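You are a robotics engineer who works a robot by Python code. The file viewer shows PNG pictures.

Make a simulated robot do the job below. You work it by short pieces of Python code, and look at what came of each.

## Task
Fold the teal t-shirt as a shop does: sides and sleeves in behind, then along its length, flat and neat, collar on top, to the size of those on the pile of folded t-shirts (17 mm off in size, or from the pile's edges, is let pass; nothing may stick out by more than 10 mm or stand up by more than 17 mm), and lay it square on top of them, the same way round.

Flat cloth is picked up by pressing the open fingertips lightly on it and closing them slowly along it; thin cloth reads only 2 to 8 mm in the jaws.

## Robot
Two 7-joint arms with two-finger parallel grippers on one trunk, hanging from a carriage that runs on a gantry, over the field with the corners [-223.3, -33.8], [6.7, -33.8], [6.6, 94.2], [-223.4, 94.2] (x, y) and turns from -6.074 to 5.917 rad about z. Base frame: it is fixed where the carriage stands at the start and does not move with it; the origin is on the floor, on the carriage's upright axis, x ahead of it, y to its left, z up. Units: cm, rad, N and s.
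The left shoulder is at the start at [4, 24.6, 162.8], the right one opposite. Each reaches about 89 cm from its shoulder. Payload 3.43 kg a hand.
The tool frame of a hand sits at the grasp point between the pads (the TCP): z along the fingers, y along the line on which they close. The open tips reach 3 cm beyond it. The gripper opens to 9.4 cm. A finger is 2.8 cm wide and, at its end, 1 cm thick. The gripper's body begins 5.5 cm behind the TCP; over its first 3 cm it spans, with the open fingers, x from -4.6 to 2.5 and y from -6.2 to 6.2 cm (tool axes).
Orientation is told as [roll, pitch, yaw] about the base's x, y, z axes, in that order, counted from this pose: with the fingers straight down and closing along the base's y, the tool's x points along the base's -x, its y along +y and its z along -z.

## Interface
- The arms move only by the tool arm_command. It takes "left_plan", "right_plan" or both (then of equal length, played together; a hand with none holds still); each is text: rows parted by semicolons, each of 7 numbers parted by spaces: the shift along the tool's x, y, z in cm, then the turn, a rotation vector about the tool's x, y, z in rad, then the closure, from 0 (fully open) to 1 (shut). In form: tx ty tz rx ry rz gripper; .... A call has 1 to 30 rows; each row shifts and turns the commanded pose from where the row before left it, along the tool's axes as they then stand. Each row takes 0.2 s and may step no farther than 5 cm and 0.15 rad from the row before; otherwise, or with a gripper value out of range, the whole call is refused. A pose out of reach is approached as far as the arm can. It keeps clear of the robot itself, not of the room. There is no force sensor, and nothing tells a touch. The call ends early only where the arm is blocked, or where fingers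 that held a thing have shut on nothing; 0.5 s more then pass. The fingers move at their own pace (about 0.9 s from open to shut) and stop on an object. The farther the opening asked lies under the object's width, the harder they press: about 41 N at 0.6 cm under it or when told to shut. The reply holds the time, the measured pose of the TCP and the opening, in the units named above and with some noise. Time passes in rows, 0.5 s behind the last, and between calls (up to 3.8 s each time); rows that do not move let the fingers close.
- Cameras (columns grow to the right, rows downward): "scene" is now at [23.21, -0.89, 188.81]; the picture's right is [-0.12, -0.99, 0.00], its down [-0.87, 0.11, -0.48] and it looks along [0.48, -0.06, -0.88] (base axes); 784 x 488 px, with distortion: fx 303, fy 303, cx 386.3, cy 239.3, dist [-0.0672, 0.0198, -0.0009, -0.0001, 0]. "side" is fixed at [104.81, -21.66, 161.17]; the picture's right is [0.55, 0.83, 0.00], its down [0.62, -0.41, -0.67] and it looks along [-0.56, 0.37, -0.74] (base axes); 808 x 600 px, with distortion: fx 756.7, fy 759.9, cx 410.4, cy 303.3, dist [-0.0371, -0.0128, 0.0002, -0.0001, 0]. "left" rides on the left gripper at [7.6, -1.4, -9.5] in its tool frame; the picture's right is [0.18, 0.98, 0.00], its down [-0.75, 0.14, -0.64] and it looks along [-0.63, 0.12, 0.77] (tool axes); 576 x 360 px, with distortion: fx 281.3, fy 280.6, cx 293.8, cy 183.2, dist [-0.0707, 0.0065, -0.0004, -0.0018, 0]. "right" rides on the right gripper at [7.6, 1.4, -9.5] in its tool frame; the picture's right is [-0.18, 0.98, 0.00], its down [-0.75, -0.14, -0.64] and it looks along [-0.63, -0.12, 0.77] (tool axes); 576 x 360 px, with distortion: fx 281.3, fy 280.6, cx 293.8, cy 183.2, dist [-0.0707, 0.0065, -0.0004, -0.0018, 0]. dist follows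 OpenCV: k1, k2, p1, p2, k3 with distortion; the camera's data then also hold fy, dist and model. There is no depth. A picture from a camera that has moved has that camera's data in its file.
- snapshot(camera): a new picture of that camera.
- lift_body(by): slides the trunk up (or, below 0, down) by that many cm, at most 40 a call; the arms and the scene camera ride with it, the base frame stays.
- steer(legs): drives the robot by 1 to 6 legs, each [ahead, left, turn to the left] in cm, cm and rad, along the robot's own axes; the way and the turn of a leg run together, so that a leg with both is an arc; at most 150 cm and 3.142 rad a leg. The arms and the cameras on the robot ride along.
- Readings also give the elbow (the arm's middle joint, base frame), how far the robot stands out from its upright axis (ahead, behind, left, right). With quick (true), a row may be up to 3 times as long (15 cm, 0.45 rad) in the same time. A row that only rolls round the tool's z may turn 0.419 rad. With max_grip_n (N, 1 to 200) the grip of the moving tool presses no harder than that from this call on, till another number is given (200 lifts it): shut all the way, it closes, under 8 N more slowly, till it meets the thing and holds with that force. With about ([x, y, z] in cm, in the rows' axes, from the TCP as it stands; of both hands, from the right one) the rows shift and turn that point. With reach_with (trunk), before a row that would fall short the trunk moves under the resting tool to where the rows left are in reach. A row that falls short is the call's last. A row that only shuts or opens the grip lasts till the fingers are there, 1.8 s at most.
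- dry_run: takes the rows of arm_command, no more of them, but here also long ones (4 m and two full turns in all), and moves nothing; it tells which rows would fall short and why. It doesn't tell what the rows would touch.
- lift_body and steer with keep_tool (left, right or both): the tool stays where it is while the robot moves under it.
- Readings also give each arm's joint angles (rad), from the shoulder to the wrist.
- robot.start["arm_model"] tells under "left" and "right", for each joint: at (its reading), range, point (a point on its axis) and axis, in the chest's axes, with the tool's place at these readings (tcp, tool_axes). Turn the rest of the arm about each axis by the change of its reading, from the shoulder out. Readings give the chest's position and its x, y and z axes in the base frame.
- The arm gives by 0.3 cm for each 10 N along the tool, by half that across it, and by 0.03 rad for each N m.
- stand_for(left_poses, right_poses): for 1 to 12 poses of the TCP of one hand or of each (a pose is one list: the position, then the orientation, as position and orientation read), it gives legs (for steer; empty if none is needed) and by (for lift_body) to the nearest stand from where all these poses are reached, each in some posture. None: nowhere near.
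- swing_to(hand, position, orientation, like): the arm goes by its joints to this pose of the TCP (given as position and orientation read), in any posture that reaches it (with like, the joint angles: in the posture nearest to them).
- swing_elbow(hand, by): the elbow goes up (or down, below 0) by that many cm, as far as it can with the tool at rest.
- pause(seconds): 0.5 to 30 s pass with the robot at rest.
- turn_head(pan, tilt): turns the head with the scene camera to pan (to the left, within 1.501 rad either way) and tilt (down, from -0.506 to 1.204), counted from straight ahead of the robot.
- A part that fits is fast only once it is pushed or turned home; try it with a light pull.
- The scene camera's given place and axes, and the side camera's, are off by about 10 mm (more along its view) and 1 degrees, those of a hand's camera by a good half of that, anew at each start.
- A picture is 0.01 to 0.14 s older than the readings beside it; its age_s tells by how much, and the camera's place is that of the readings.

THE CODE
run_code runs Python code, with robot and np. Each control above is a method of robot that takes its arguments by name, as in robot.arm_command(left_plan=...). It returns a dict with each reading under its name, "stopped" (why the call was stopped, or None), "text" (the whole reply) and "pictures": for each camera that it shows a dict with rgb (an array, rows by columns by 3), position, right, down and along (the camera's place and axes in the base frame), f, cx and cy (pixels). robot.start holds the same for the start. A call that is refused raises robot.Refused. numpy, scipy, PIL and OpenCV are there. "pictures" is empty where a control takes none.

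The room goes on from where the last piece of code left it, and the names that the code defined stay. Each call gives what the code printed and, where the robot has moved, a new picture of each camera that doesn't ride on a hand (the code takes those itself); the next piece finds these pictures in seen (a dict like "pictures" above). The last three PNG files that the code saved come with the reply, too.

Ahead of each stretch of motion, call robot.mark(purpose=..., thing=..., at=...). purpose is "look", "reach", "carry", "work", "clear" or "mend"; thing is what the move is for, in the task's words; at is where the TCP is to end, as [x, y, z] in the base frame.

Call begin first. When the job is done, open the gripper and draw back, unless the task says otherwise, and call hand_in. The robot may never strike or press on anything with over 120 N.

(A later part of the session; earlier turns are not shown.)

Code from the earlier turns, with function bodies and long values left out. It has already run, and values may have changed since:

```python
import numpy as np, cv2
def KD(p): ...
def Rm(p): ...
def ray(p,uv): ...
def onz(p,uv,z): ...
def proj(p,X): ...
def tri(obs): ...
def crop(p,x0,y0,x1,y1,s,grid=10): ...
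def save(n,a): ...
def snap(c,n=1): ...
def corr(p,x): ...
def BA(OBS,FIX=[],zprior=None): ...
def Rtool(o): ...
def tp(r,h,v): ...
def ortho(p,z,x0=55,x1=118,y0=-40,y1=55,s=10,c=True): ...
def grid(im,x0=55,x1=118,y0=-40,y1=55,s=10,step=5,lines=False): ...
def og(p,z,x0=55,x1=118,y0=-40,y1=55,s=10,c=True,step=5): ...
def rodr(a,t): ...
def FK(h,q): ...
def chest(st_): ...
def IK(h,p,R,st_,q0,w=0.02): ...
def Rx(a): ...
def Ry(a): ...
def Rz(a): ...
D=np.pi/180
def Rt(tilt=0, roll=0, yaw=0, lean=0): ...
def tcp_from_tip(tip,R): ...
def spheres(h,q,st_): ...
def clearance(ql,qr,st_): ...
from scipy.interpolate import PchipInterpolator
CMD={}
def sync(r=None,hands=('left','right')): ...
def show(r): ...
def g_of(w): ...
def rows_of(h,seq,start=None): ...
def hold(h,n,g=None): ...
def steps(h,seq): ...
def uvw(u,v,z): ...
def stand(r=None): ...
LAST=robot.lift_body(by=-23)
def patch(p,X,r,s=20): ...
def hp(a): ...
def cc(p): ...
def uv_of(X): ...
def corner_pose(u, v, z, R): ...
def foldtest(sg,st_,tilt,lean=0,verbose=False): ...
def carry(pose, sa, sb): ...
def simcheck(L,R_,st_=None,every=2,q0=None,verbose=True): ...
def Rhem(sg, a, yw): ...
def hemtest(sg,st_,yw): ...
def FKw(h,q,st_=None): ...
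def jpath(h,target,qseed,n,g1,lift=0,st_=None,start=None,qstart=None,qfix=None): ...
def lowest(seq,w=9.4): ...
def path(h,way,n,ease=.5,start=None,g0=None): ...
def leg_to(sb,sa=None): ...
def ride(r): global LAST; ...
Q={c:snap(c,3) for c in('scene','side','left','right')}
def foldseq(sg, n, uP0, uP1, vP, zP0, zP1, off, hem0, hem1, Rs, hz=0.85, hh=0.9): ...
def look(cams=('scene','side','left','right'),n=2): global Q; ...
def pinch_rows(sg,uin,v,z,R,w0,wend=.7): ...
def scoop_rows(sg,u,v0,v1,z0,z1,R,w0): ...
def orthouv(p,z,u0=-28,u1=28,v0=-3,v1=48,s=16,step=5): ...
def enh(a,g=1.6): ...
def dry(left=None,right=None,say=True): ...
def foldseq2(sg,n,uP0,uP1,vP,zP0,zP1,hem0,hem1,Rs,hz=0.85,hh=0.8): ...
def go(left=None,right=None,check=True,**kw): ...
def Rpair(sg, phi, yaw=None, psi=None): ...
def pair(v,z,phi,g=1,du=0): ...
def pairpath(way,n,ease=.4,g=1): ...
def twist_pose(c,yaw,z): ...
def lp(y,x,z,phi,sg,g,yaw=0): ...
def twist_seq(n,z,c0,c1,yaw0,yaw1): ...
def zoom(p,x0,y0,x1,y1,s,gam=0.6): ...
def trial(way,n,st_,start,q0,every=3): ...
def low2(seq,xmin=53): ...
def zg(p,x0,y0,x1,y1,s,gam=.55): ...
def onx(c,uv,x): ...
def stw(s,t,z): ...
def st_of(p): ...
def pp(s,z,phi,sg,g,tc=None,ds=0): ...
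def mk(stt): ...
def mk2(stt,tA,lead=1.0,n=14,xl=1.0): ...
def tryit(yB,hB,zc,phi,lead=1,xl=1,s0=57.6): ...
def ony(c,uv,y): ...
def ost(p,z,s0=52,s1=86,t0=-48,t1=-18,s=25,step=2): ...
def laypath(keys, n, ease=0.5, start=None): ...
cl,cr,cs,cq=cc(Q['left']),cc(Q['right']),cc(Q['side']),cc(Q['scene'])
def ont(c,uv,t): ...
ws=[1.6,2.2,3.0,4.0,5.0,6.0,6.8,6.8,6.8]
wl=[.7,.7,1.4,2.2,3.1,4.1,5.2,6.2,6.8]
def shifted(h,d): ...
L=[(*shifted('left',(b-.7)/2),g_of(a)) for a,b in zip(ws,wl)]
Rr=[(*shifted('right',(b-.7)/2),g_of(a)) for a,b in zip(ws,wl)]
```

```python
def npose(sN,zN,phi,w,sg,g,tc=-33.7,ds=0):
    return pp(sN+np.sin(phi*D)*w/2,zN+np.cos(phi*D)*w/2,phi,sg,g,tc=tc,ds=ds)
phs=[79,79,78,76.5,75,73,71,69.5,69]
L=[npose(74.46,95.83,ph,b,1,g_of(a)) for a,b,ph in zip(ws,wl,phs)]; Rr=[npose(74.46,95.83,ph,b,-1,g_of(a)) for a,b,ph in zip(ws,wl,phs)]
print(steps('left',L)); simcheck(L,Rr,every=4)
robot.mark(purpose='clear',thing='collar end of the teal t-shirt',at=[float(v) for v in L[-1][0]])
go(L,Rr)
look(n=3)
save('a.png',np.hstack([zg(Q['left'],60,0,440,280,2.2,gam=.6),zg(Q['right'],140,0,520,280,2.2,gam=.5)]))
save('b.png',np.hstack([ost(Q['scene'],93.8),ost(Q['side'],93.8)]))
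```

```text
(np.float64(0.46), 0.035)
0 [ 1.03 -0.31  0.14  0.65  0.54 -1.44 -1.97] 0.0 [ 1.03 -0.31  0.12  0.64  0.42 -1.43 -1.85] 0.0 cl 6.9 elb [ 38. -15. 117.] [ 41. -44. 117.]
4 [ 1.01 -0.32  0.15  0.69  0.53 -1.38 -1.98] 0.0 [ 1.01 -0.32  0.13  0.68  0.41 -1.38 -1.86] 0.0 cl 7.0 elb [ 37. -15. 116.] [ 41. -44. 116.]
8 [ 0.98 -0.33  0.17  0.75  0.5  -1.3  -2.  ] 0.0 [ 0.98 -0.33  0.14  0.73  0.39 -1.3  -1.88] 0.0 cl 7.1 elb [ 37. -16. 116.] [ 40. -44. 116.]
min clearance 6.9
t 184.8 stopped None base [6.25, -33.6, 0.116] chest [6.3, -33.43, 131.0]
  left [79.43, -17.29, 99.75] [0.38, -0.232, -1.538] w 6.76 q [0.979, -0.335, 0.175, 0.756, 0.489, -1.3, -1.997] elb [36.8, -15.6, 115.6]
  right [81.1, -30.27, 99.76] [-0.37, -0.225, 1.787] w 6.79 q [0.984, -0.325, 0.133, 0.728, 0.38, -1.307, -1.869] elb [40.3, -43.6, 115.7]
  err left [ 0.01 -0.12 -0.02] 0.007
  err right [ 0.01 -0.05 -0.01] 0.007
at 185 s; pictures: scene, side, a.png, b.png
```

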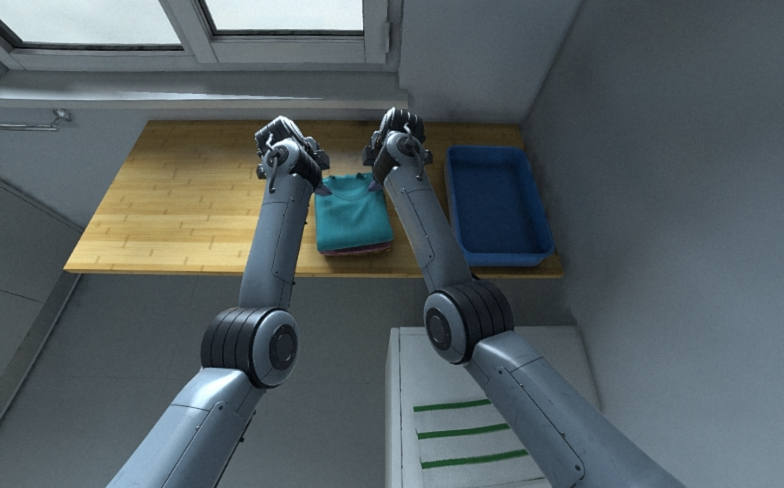

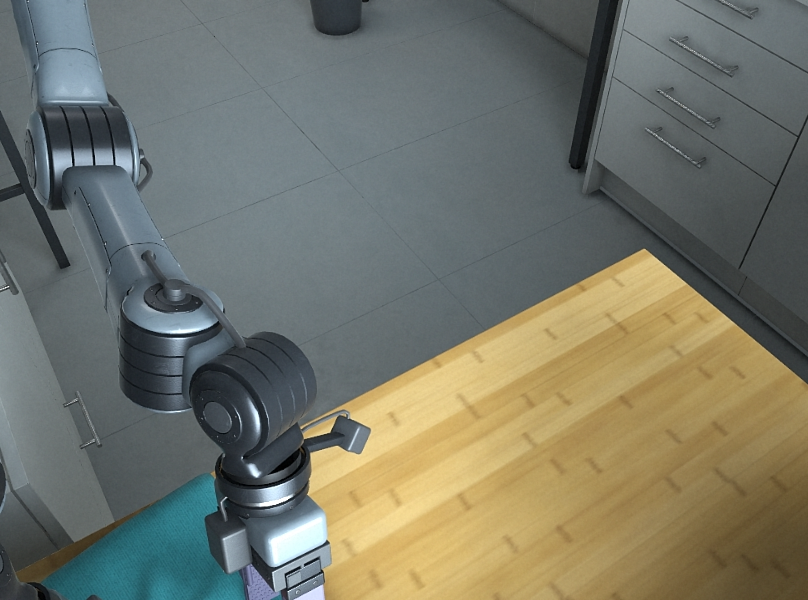

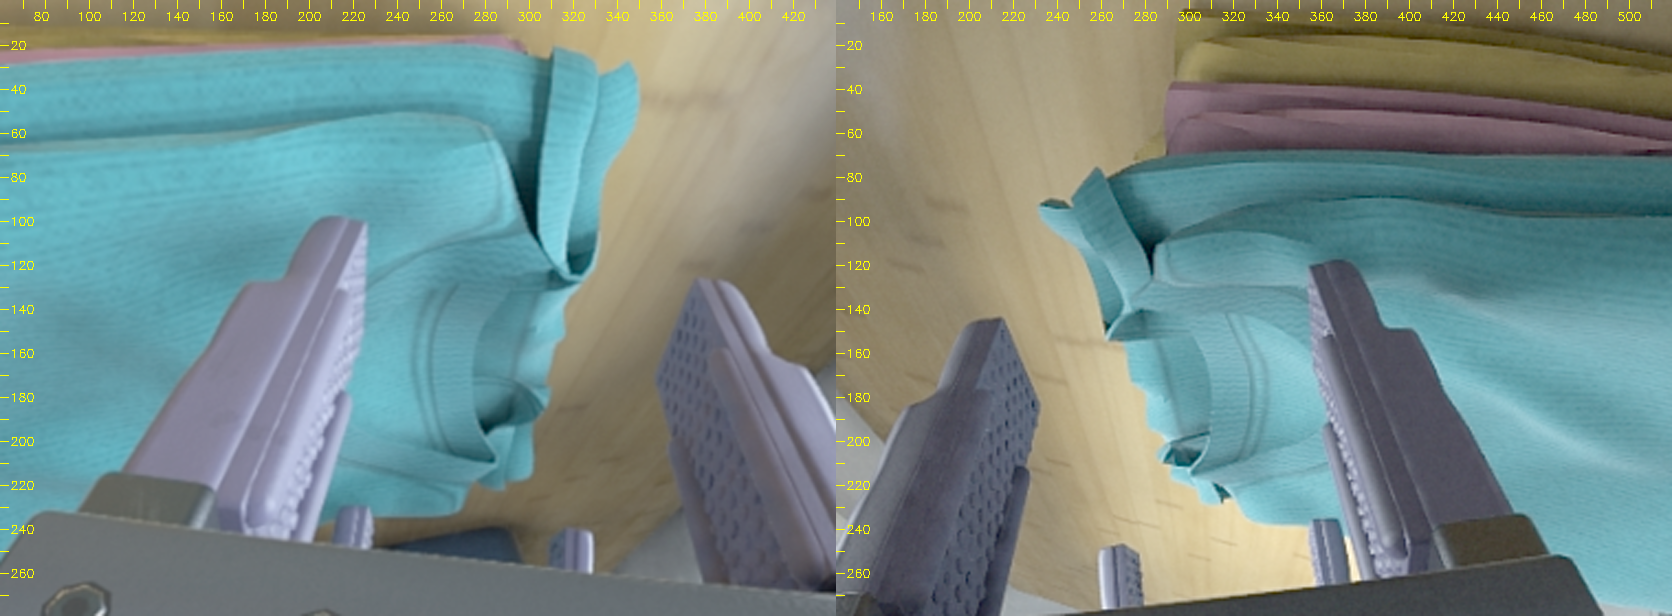

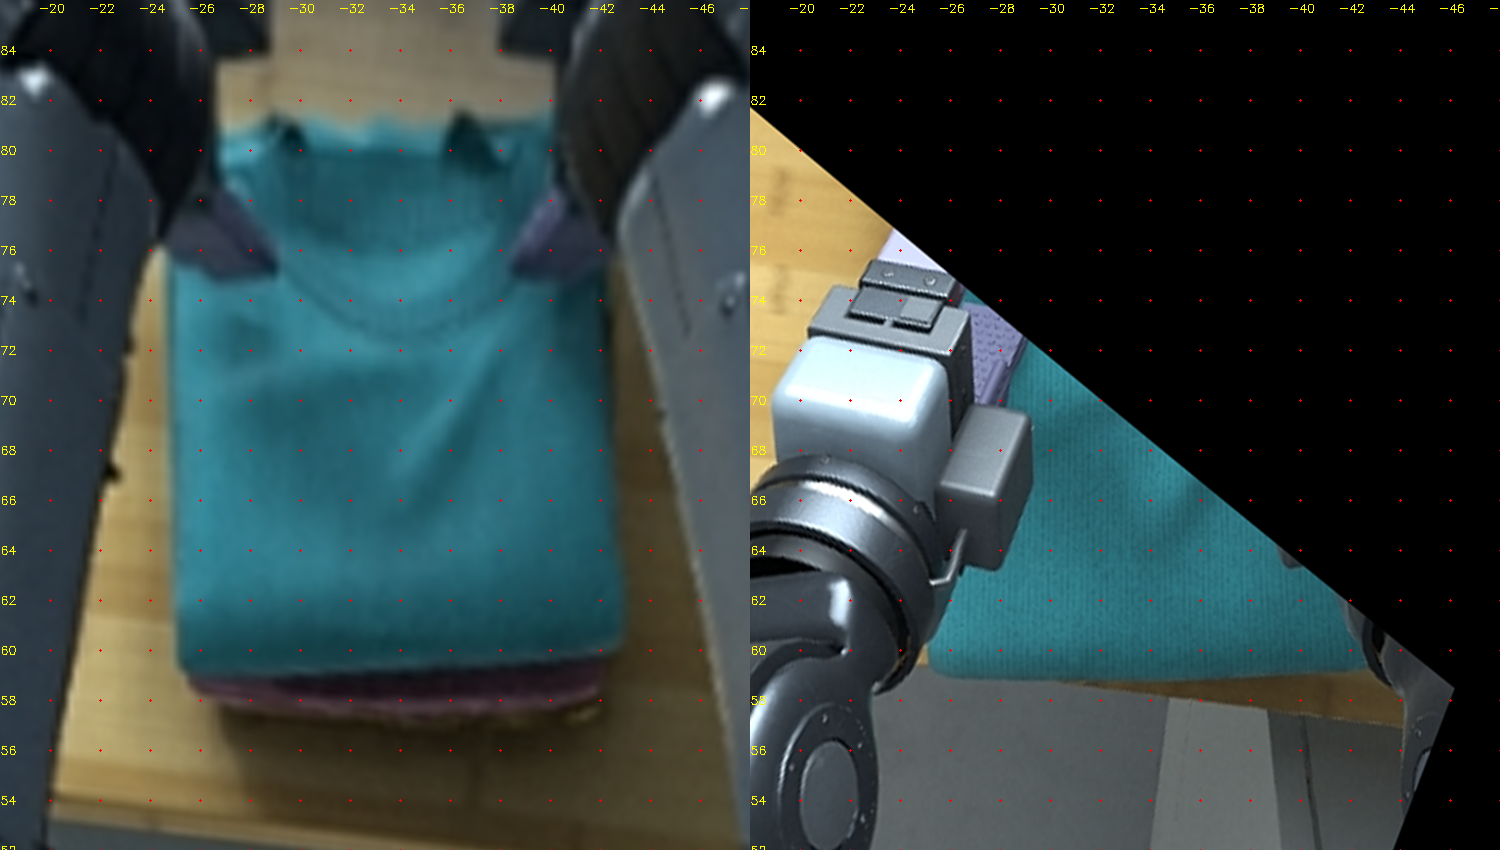

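```python
look(n=4)
save('a.png',zg(Q['left'],200,0,380,250,6,gam=.9))
save('b.png',zg(Q['right'],210,0,390,250,6,gam=.7))
save('c.png',np.hstack([ost(Q['left'],94,s0=66,s1=86,t0=-45,t1=-22,s=34,step=1),ost(Q['right'],94,s0=66,s1=86,t0=-45,t1=-22,s=34,step=1)]))
```

```text
at 185 s; pictures: a.png, b.png, c.png
```

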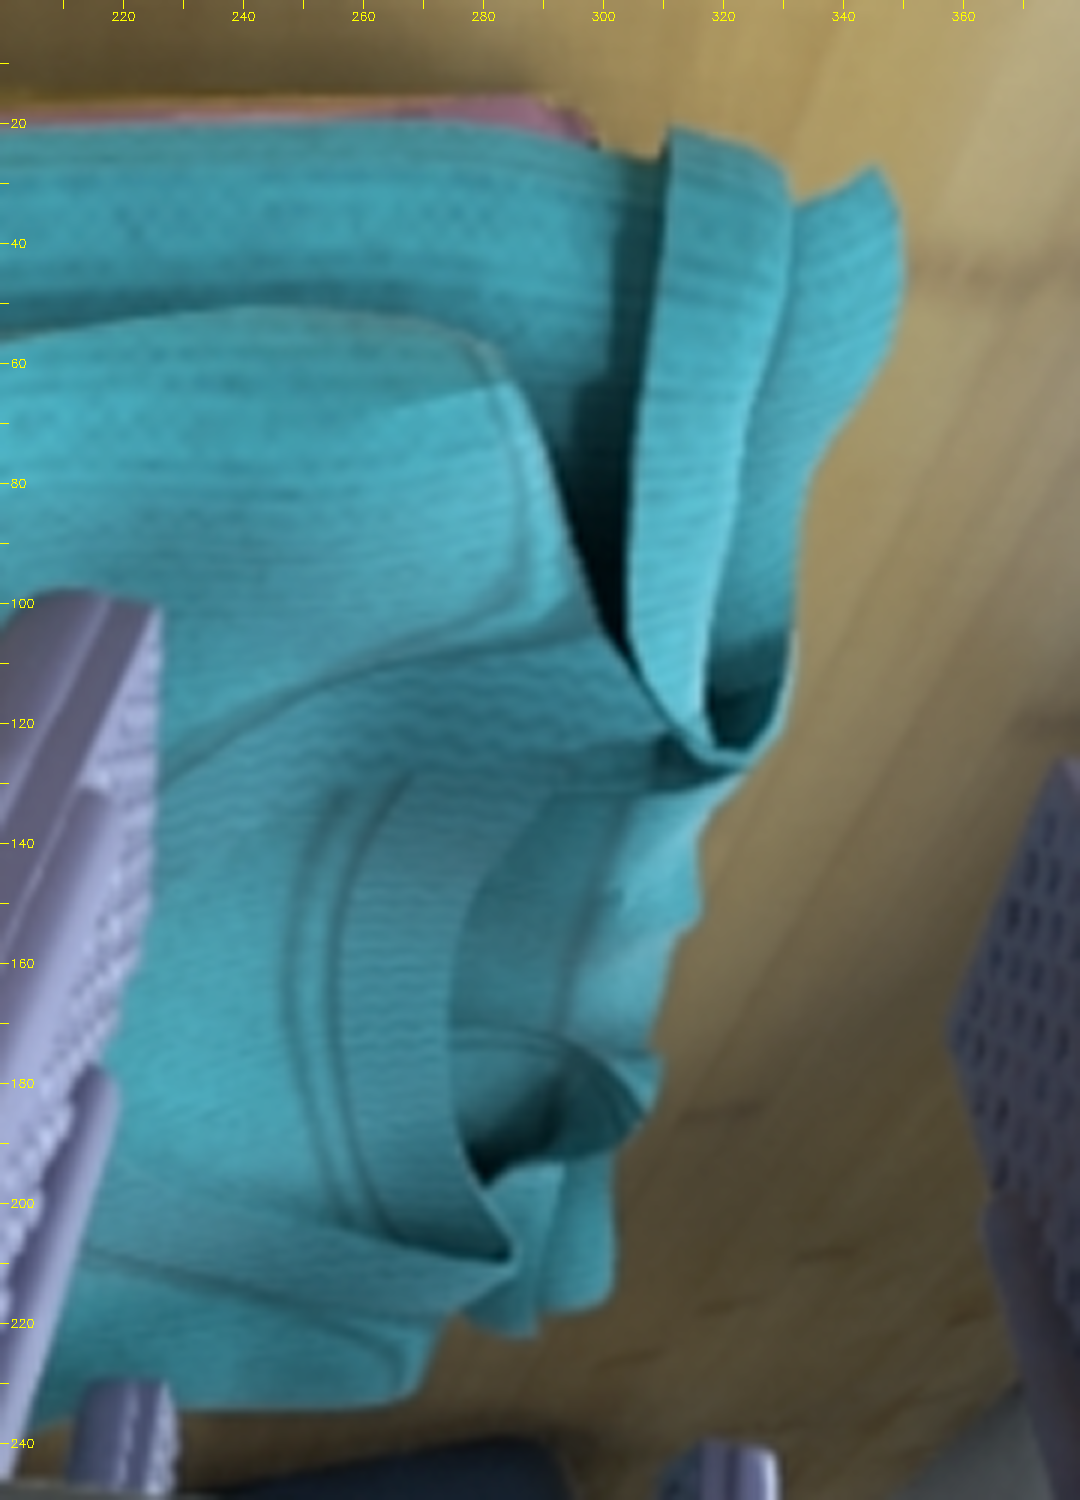

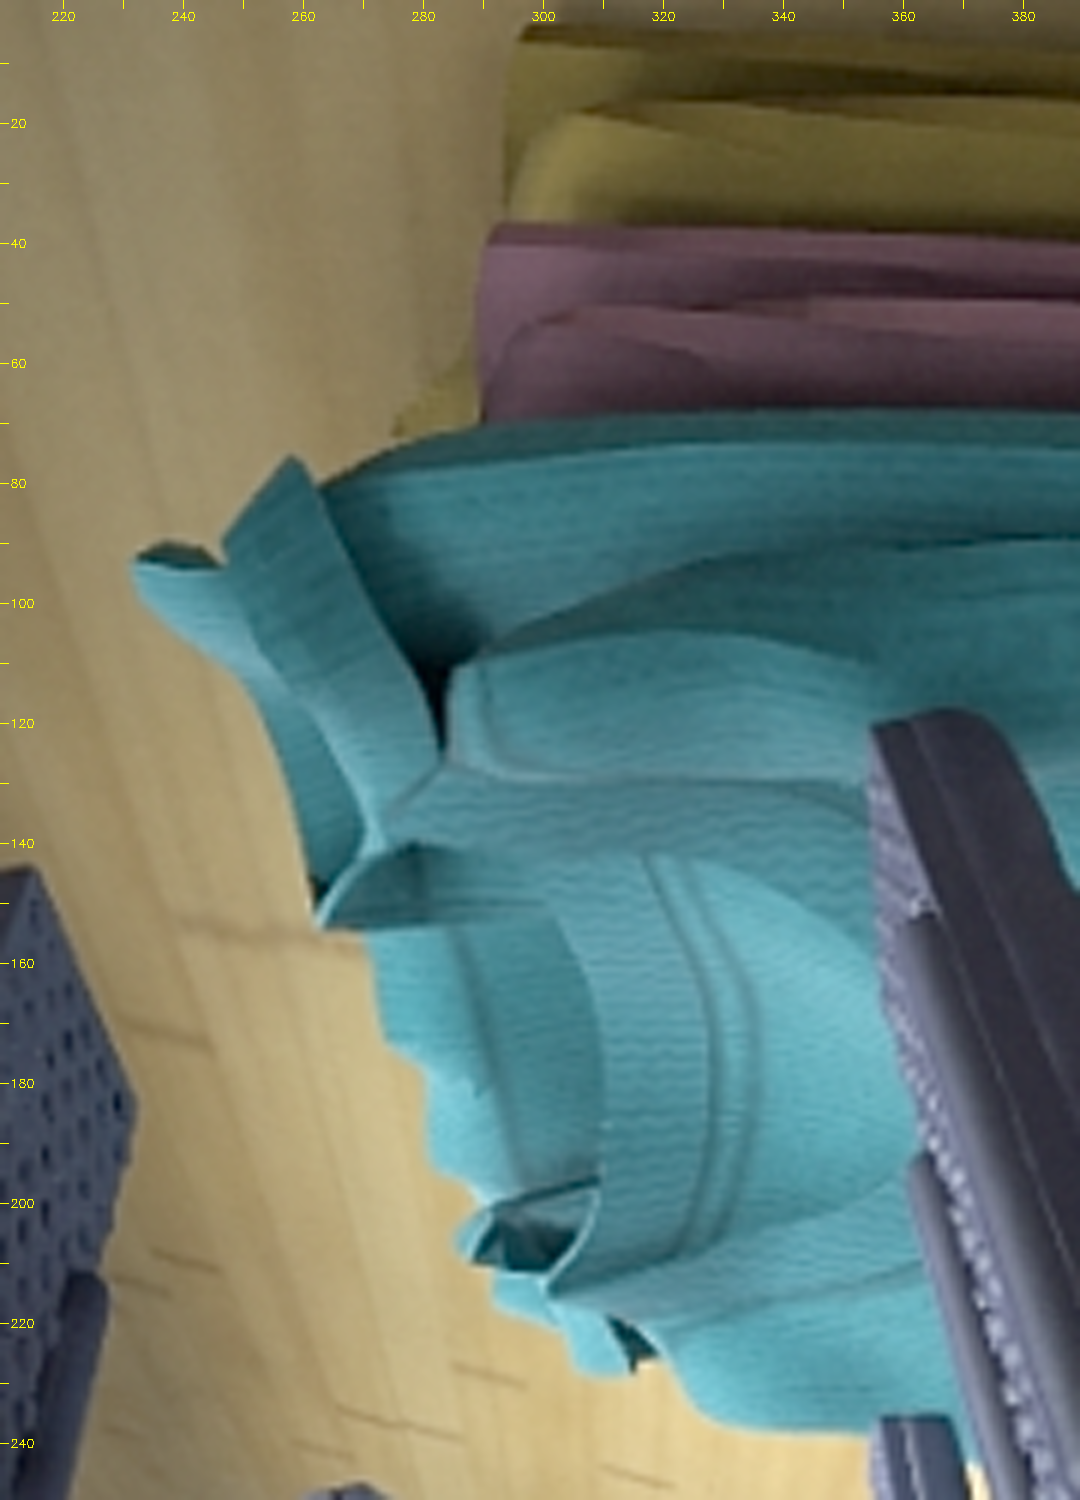

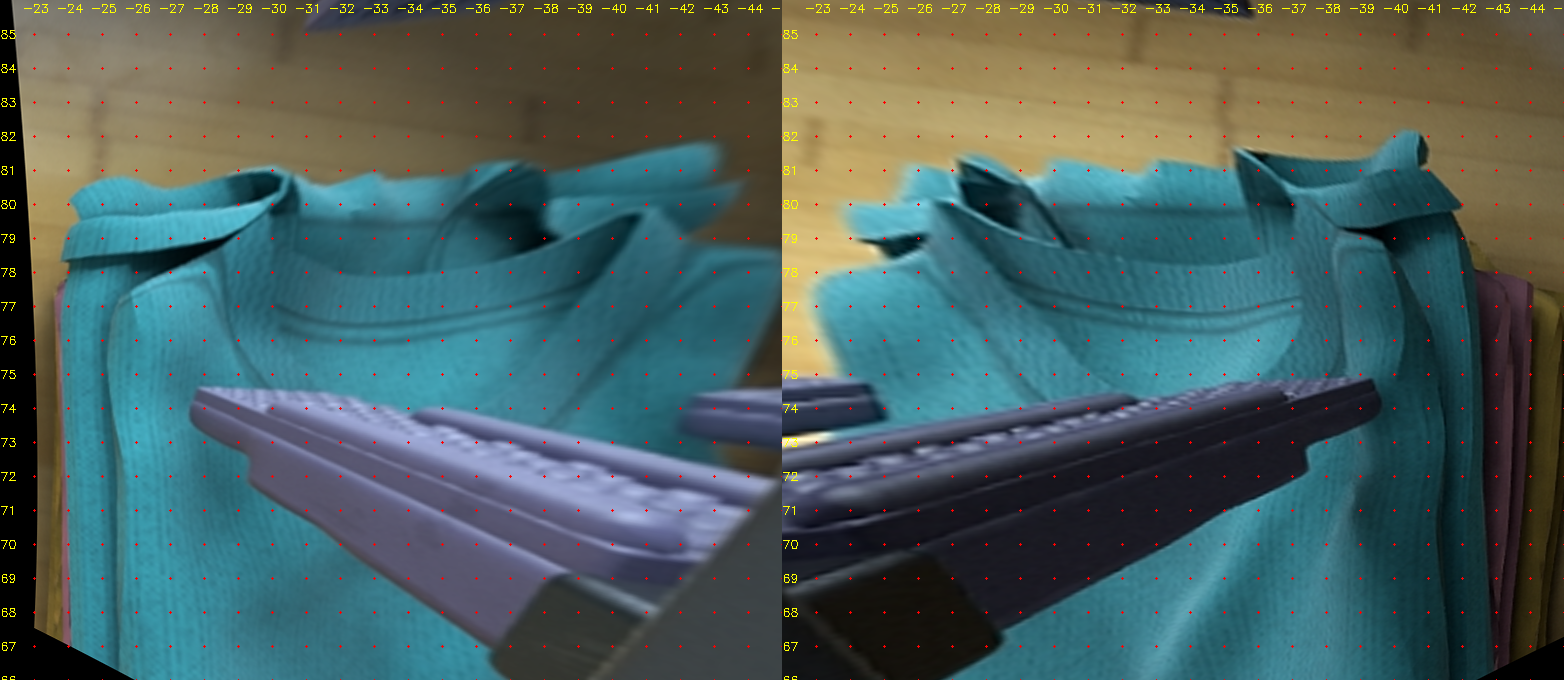

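```python
cl,cr,cs,cq=cc(Q['left']),cc(Q['right']),cc(Q['side']),cc(Q['scene'])
def T2(name,a,b):
    p,e=tri([(cl,a),(cr,b)]); print('%-22s'%name,st_of(p).round(2),e)
T2('L collar tip',(315,125),(301,215)); T2('R collar tip',(285,211),(273,140))
T2('L flap inner corner',(324,128),(288,209)); T2('R flap inner corner',(307,186),(263,154))
T2('L hem corner',(348,33),(293,216)); T2('R hem corner',(301,214),(232,94))
T2('L shoulder corner',(280,58),(327,234)); T2('R shoulder corner',(267,231),(288,109))
T2('L lip corner',(311,21),(316,227)); T2('R lip corner',(288,222),(258,76))
T2('hem mid',(316,151),(281,193)); T2('hem mid2',(309,175),(274,173))
print(np.round([st_of(onz(cq,[uv],93.0)[0]) for uv in [(320,250),(340,247.5),(360,244.5),(390,239.5)]],2))
save('c.png',zg(Q['scene'],300,160,410,265,10,gam=.7))
save('b.png',np.vstack([zg(Q['left'],0,0,400,150,4,gam=.8),np.pad(zg(Q['right'],200,0,576,170,4,gam=.6),((0,0),(0,96),(0,0)))]))
```

```text
L collar tip           [ 79.33 -29.03  95.17] [array([-0.4, -0.1]), array([-0.3,  0.1])]
R collar tip           [ 79.21 -38.66  95.36] [array([2.4, 0.7]), array([ 3.3, -1.1])]
L flap inner corner    [ 80.3  -29.6   95.03] [array([2.3, 0.8]), array([ 1.6, -0.6])]
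R flap inner corner    [ 80.86 -36.36  94.71] [array([1.7, 0.6]), array([ 2. , -0.7])]
L hem corner           [ 81.21 -24.8   93.2 ] [array([4.9, 1.7]), array([ 2.4, -0.8])]
R hem corner           [ 81.37 -41.29  94.66] [array([1.3, 0.5]), array([ 2.2, -0.9])]
L shoulder corner      [ 77.16 -25.22  94.65] [array([5.8, 1.2]), array([ 2.7, -0.4])]
R shoulder corner      [ 77.76 -41.25  95.57] [array([1.2, 0.3]), array([ 2.1, -0.5])]
L lip corner           [ 78.74 -24.03  93.61] [array([4.5, 1.2]), array([ 2. , -0.4])]
R lip corner           [ 79.9  -42.26  94.53] [array([-2.3, -0.7]), array([-4.2,  1.4])]
hem mid                [ 80.45 -31.89  94.89] [array([2.5, 0.9]), array([ 2. , -0.8])]
hem mid2               [ 80.48 -34.51  94.9 ] [array([1.2, 0.5]), array([ 1.3, -0.5])]
[[ 59.59 -25.71  93.  ]
 [ 59.71 -30.37  93.  ]
 [ 59.96 -35.09  93.  ]
 [ 60.47 -42.28  93.  ]]
at 185 s; pictures: c.png, b.png
```

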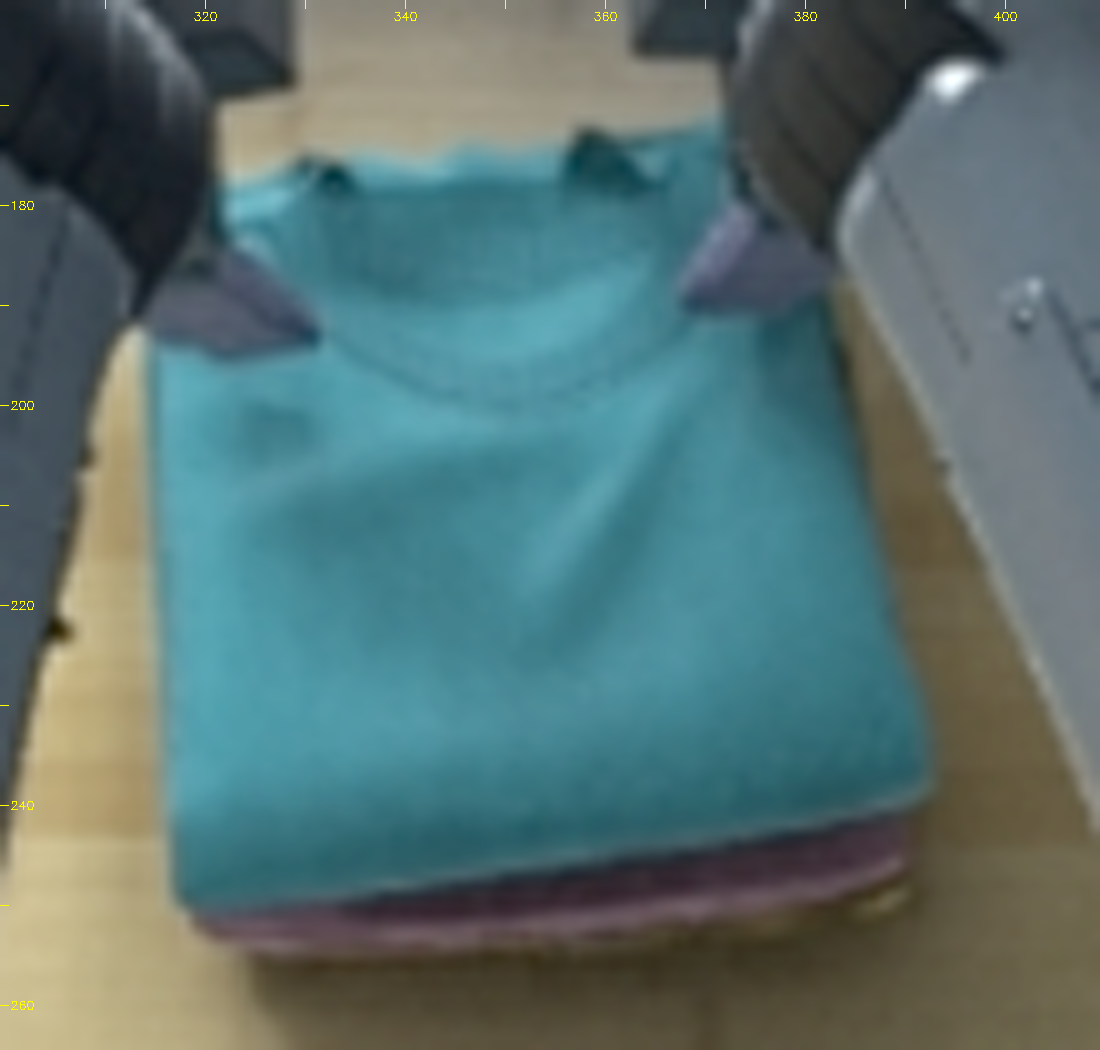

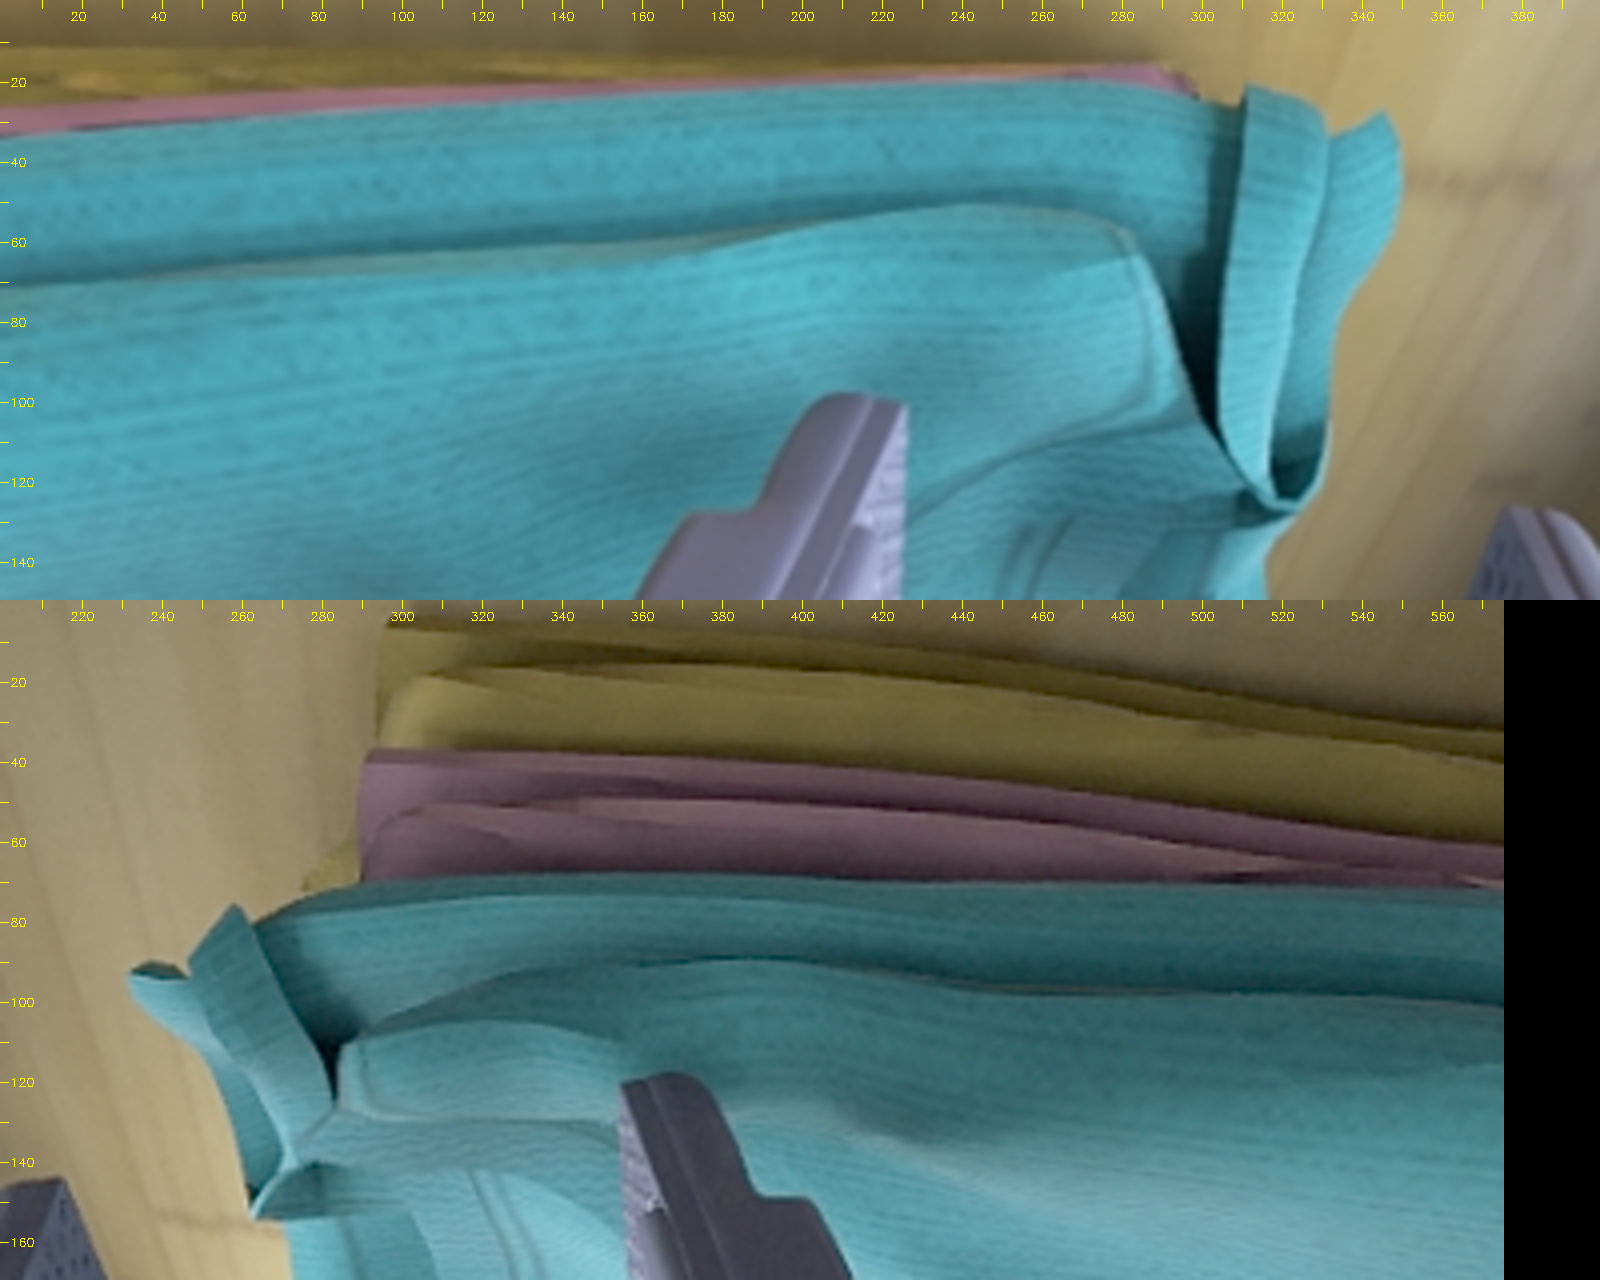

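```python
Q0=dict(Q)
def nrows(keys,n,ease=.5,w=6.8,dsL=0):
    K=np.array(keys,float); d=np.r_[0,np.cumsum(np.hypot(np.hypot(np.diff(K[:,0]),np.diff(K[:,1])),np.diff(K[:,2])*.1)+1e-3)]; d/=d[-1]
    t=np.arange(1,n+1)/n; t=np.clip(t-ease*np.sin(2*np.pi*t)/(2*np.pi),0,1); V=PchipInterpolator(d,K)(t)
    return [npose(v[0],v[1],v[2],w,1,g_of(w)) for v in V],[npose(v[0],v[1],v[2],w,-1,g_of(w)) for v in V]
L,Rr=nrows([(74.46,95.83,69),(74.3,94.6,72),(74.2,93.85,74)],5,.5)
L2,R2=nrows([(74.2,93.85,74),(73.1,93.85,74)],4,.4)
robot.mark(purpose='mend',thing='folded teal t-shirt on the pile',at=[float(v) for v in L2[-1][0]])
go(L+L2,Rr+R2)
look(n=3)
def cmp(Qa,Qb,z=94):
    a=[ost(q[c],z,s0=66,s1=85,t0=-45,t1=-22,s=24,step=1) for q in(Qa,Qb) for c in('left','right')]
    b=[ost(q['scene'],93,s0=56,s1=75,t0=-45,t1=-22,s=24,step=1) for q in(Qa,Qb)]
    return np.vstack([np.hstack([a[0],a[1],b[0]]),np.hstack([a[2],a[3],b[1]])])
save('b.png',cmp(Q0,Q))
```

```text
t 187.1 stopped None base [6.25, -33.6, 0.116] chest [6.4, -33.41, 131.0]
  left [78.57, -17.34, 97.78] [0.29, -0.234, -1.517] w 6.76 q [1.007, -0.318, 0.176, 0.66, 0.476, -1.326, -1.96] elb [37.3, -15.0, 116.3]
  right [80.22, -30.39, 97.81] [-0.293, -0.236, 1.768] w 6.76 q [0.998, -0.316, 0.145, 0.661, 0.37, -1.33, -1.843] elb [40.7, -43.9, 116.1]
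  err left [ 0.17 -0.04  0.19] 0.005
  err right [ 0.15 -0.04  0.22] 0.006
at 187 s; pictures: scene, side, a.png, b.png
```

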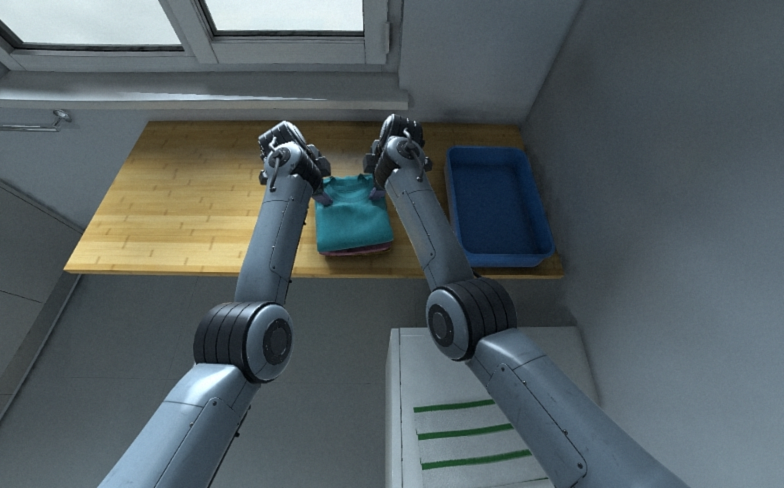

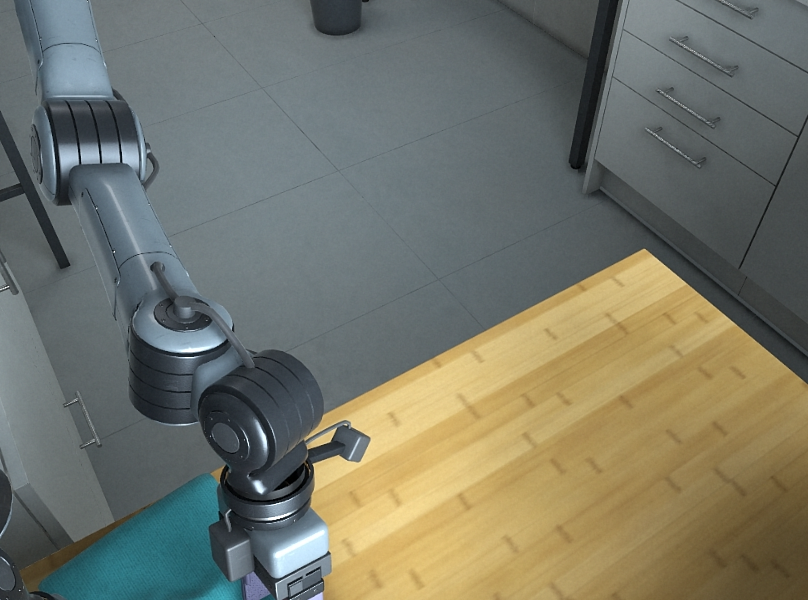

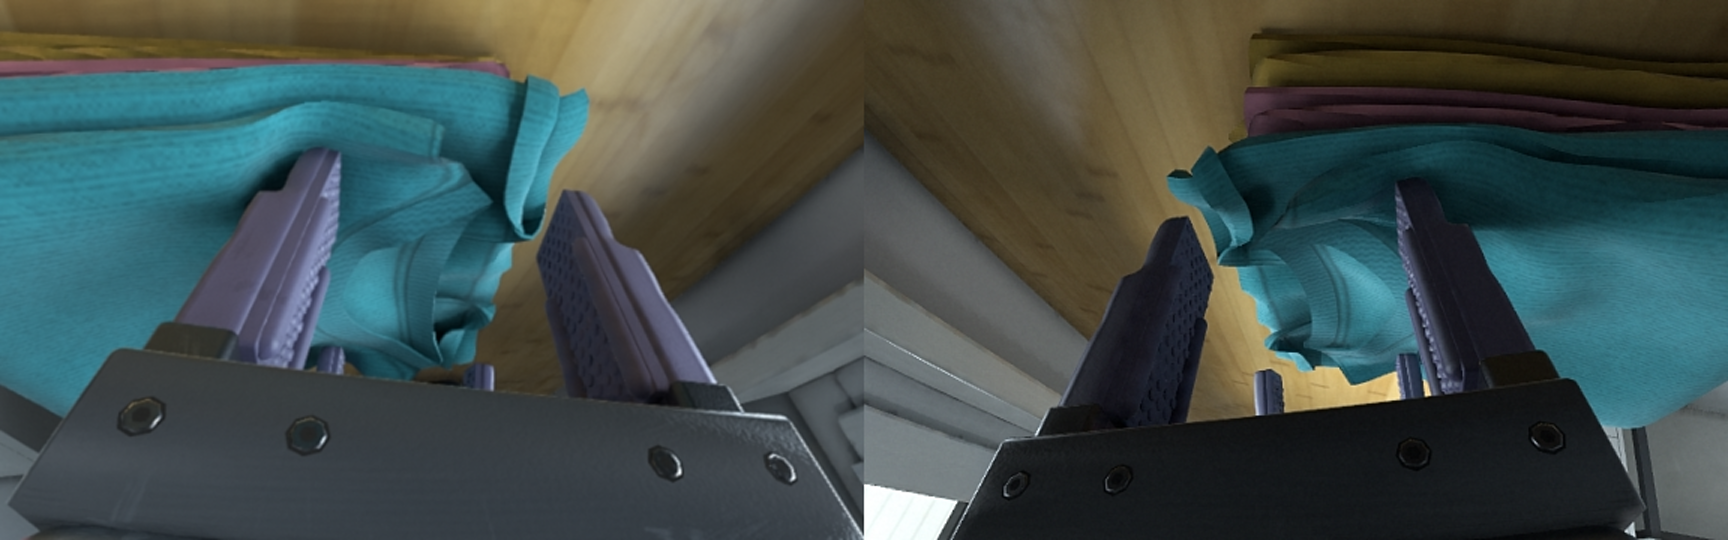

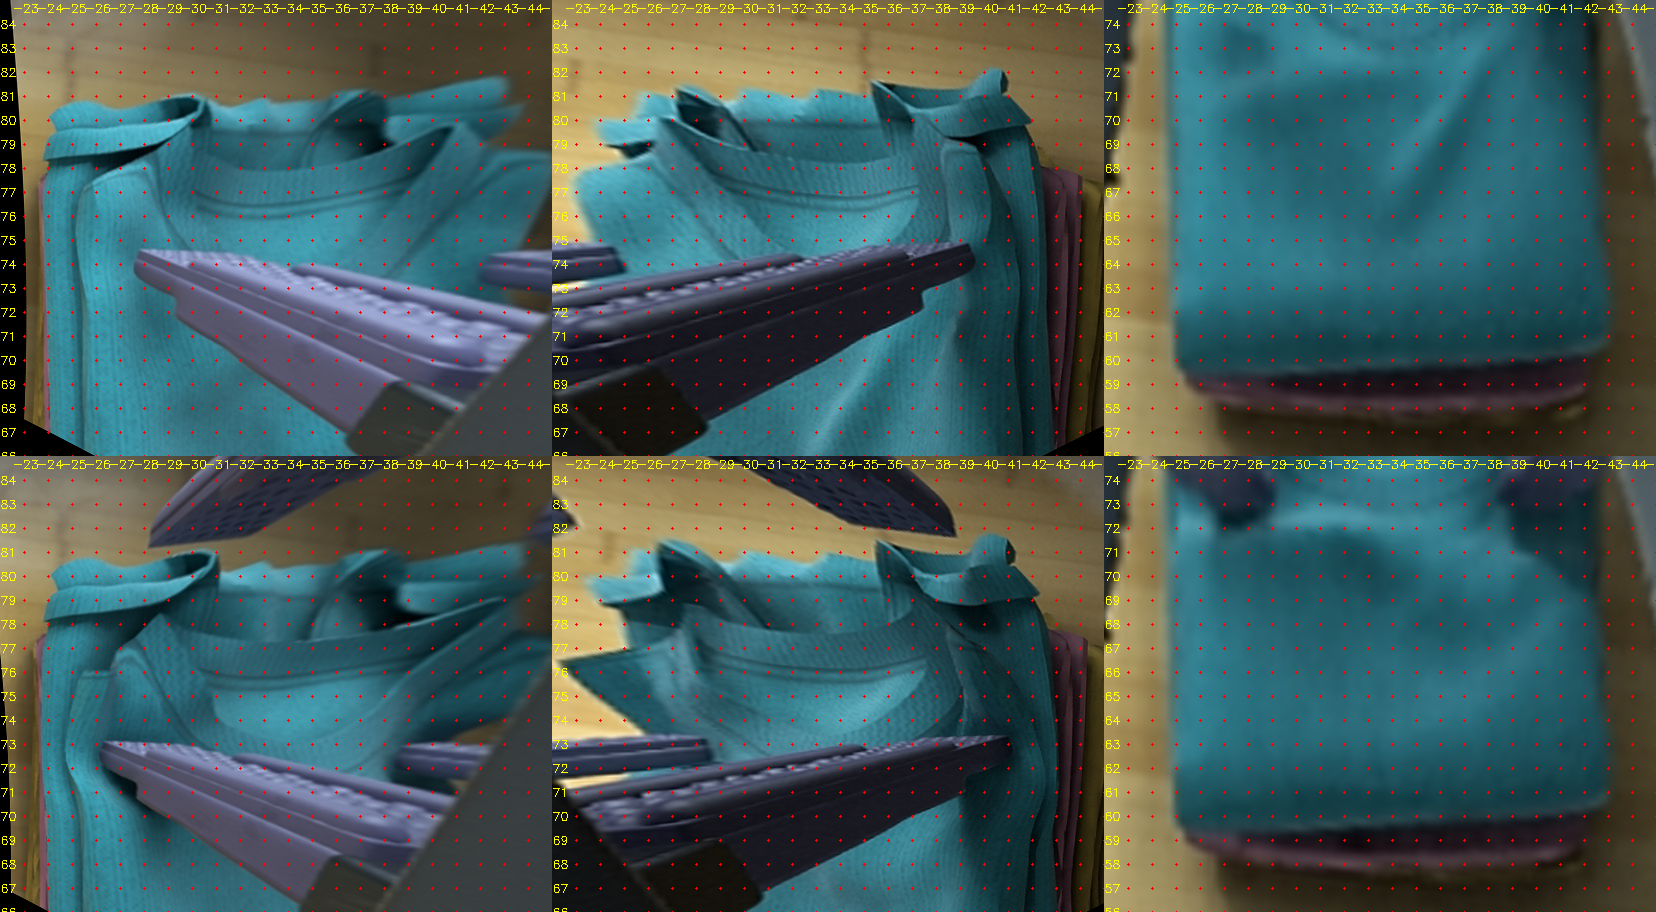

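```python
Q1=dict(Q)
def nrows2(kL,kR,n,ease=.5,w=6.8):
    out=[]
    for K,sg in((kL,1),(kR,-1)):
        K=np.array(K,float); d=np.linspace(0,1,len(K))
        t=np.arange(1,n+1)/n; t=np.clip(t-ease*np.sin(2*np.pi*t)/(2*np.pi),0,1); V=PchipInterpolator(d,K)(t)
        out.append([npose(v[0],v[1],v[2],w,sg,g_of(w),tc=v[3]) for v in V])
    return out
L,Rr=nrows2([(73.1,93.85,74,-33.7),(74.6,93.97,72,-33.6),(76.2,94.0,69,-33.5)],[(73.1,93.85,74,-33.7),(74.5,93.97,72,-33.7),(75.9,94.0,69,-33.7)],8,.4)
simcheck(L,Rr,every=7)
robot.mark(purpose='mend',thing='collar half of the teal t-shirt',at=[float(v) for v in L[-1][0]])
go(L,Rr)
look(n=3)
save('b.png',cmp(Q1,Q))
```

```text
0 [ 1.01 -0.32  0.18  0.66  0.48 -1.32 -1.96] 0.0 [ 1.01 -0.31  0.15  0.64  0.36 -1.32 -1.84] 0.0 cl 7.1 elb [ 37. -15. 116.] [ 41. -44. 116.]
7 [ 1.07 -0.3   0.24  0.55  0.39 -1.19 -1.92] 0.0 [ 1.06 -0.3   0.19  0.55  0.3  -1.19 -1.82] 0.0 cl 7.3 elb [ 38. -14. 118.] [ 42. -44. 118.]
min clearance 7.1
t 189.3 stopped None base [6.25, -33.6, 0.116] chest [6.3, -33.42, 131.01]
  left [81.12, -16.86, 98.02] [0.375, -0.234, -1.531] w 6.79 q [1.075, -0.3, 0.244, 0.538, 0.372, -1.183, -1.906] elb [38.3, -14.1, 118.2]
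  right [82.45, -30.08, 98.05] [-0.37, -0.229, 1.787] w 6.79 q [1.066, -0.302, 0.192, 0.538, 0.293, -1.197, -1.806] elb [41.8, -44.4, 118.0]
  err left [ 0.   -0.11  0.08] 0.006
  err right [-0.07 -0.05  0.11] 0.007
at 190 s; pictures: scene, side, a.png, b.png
```

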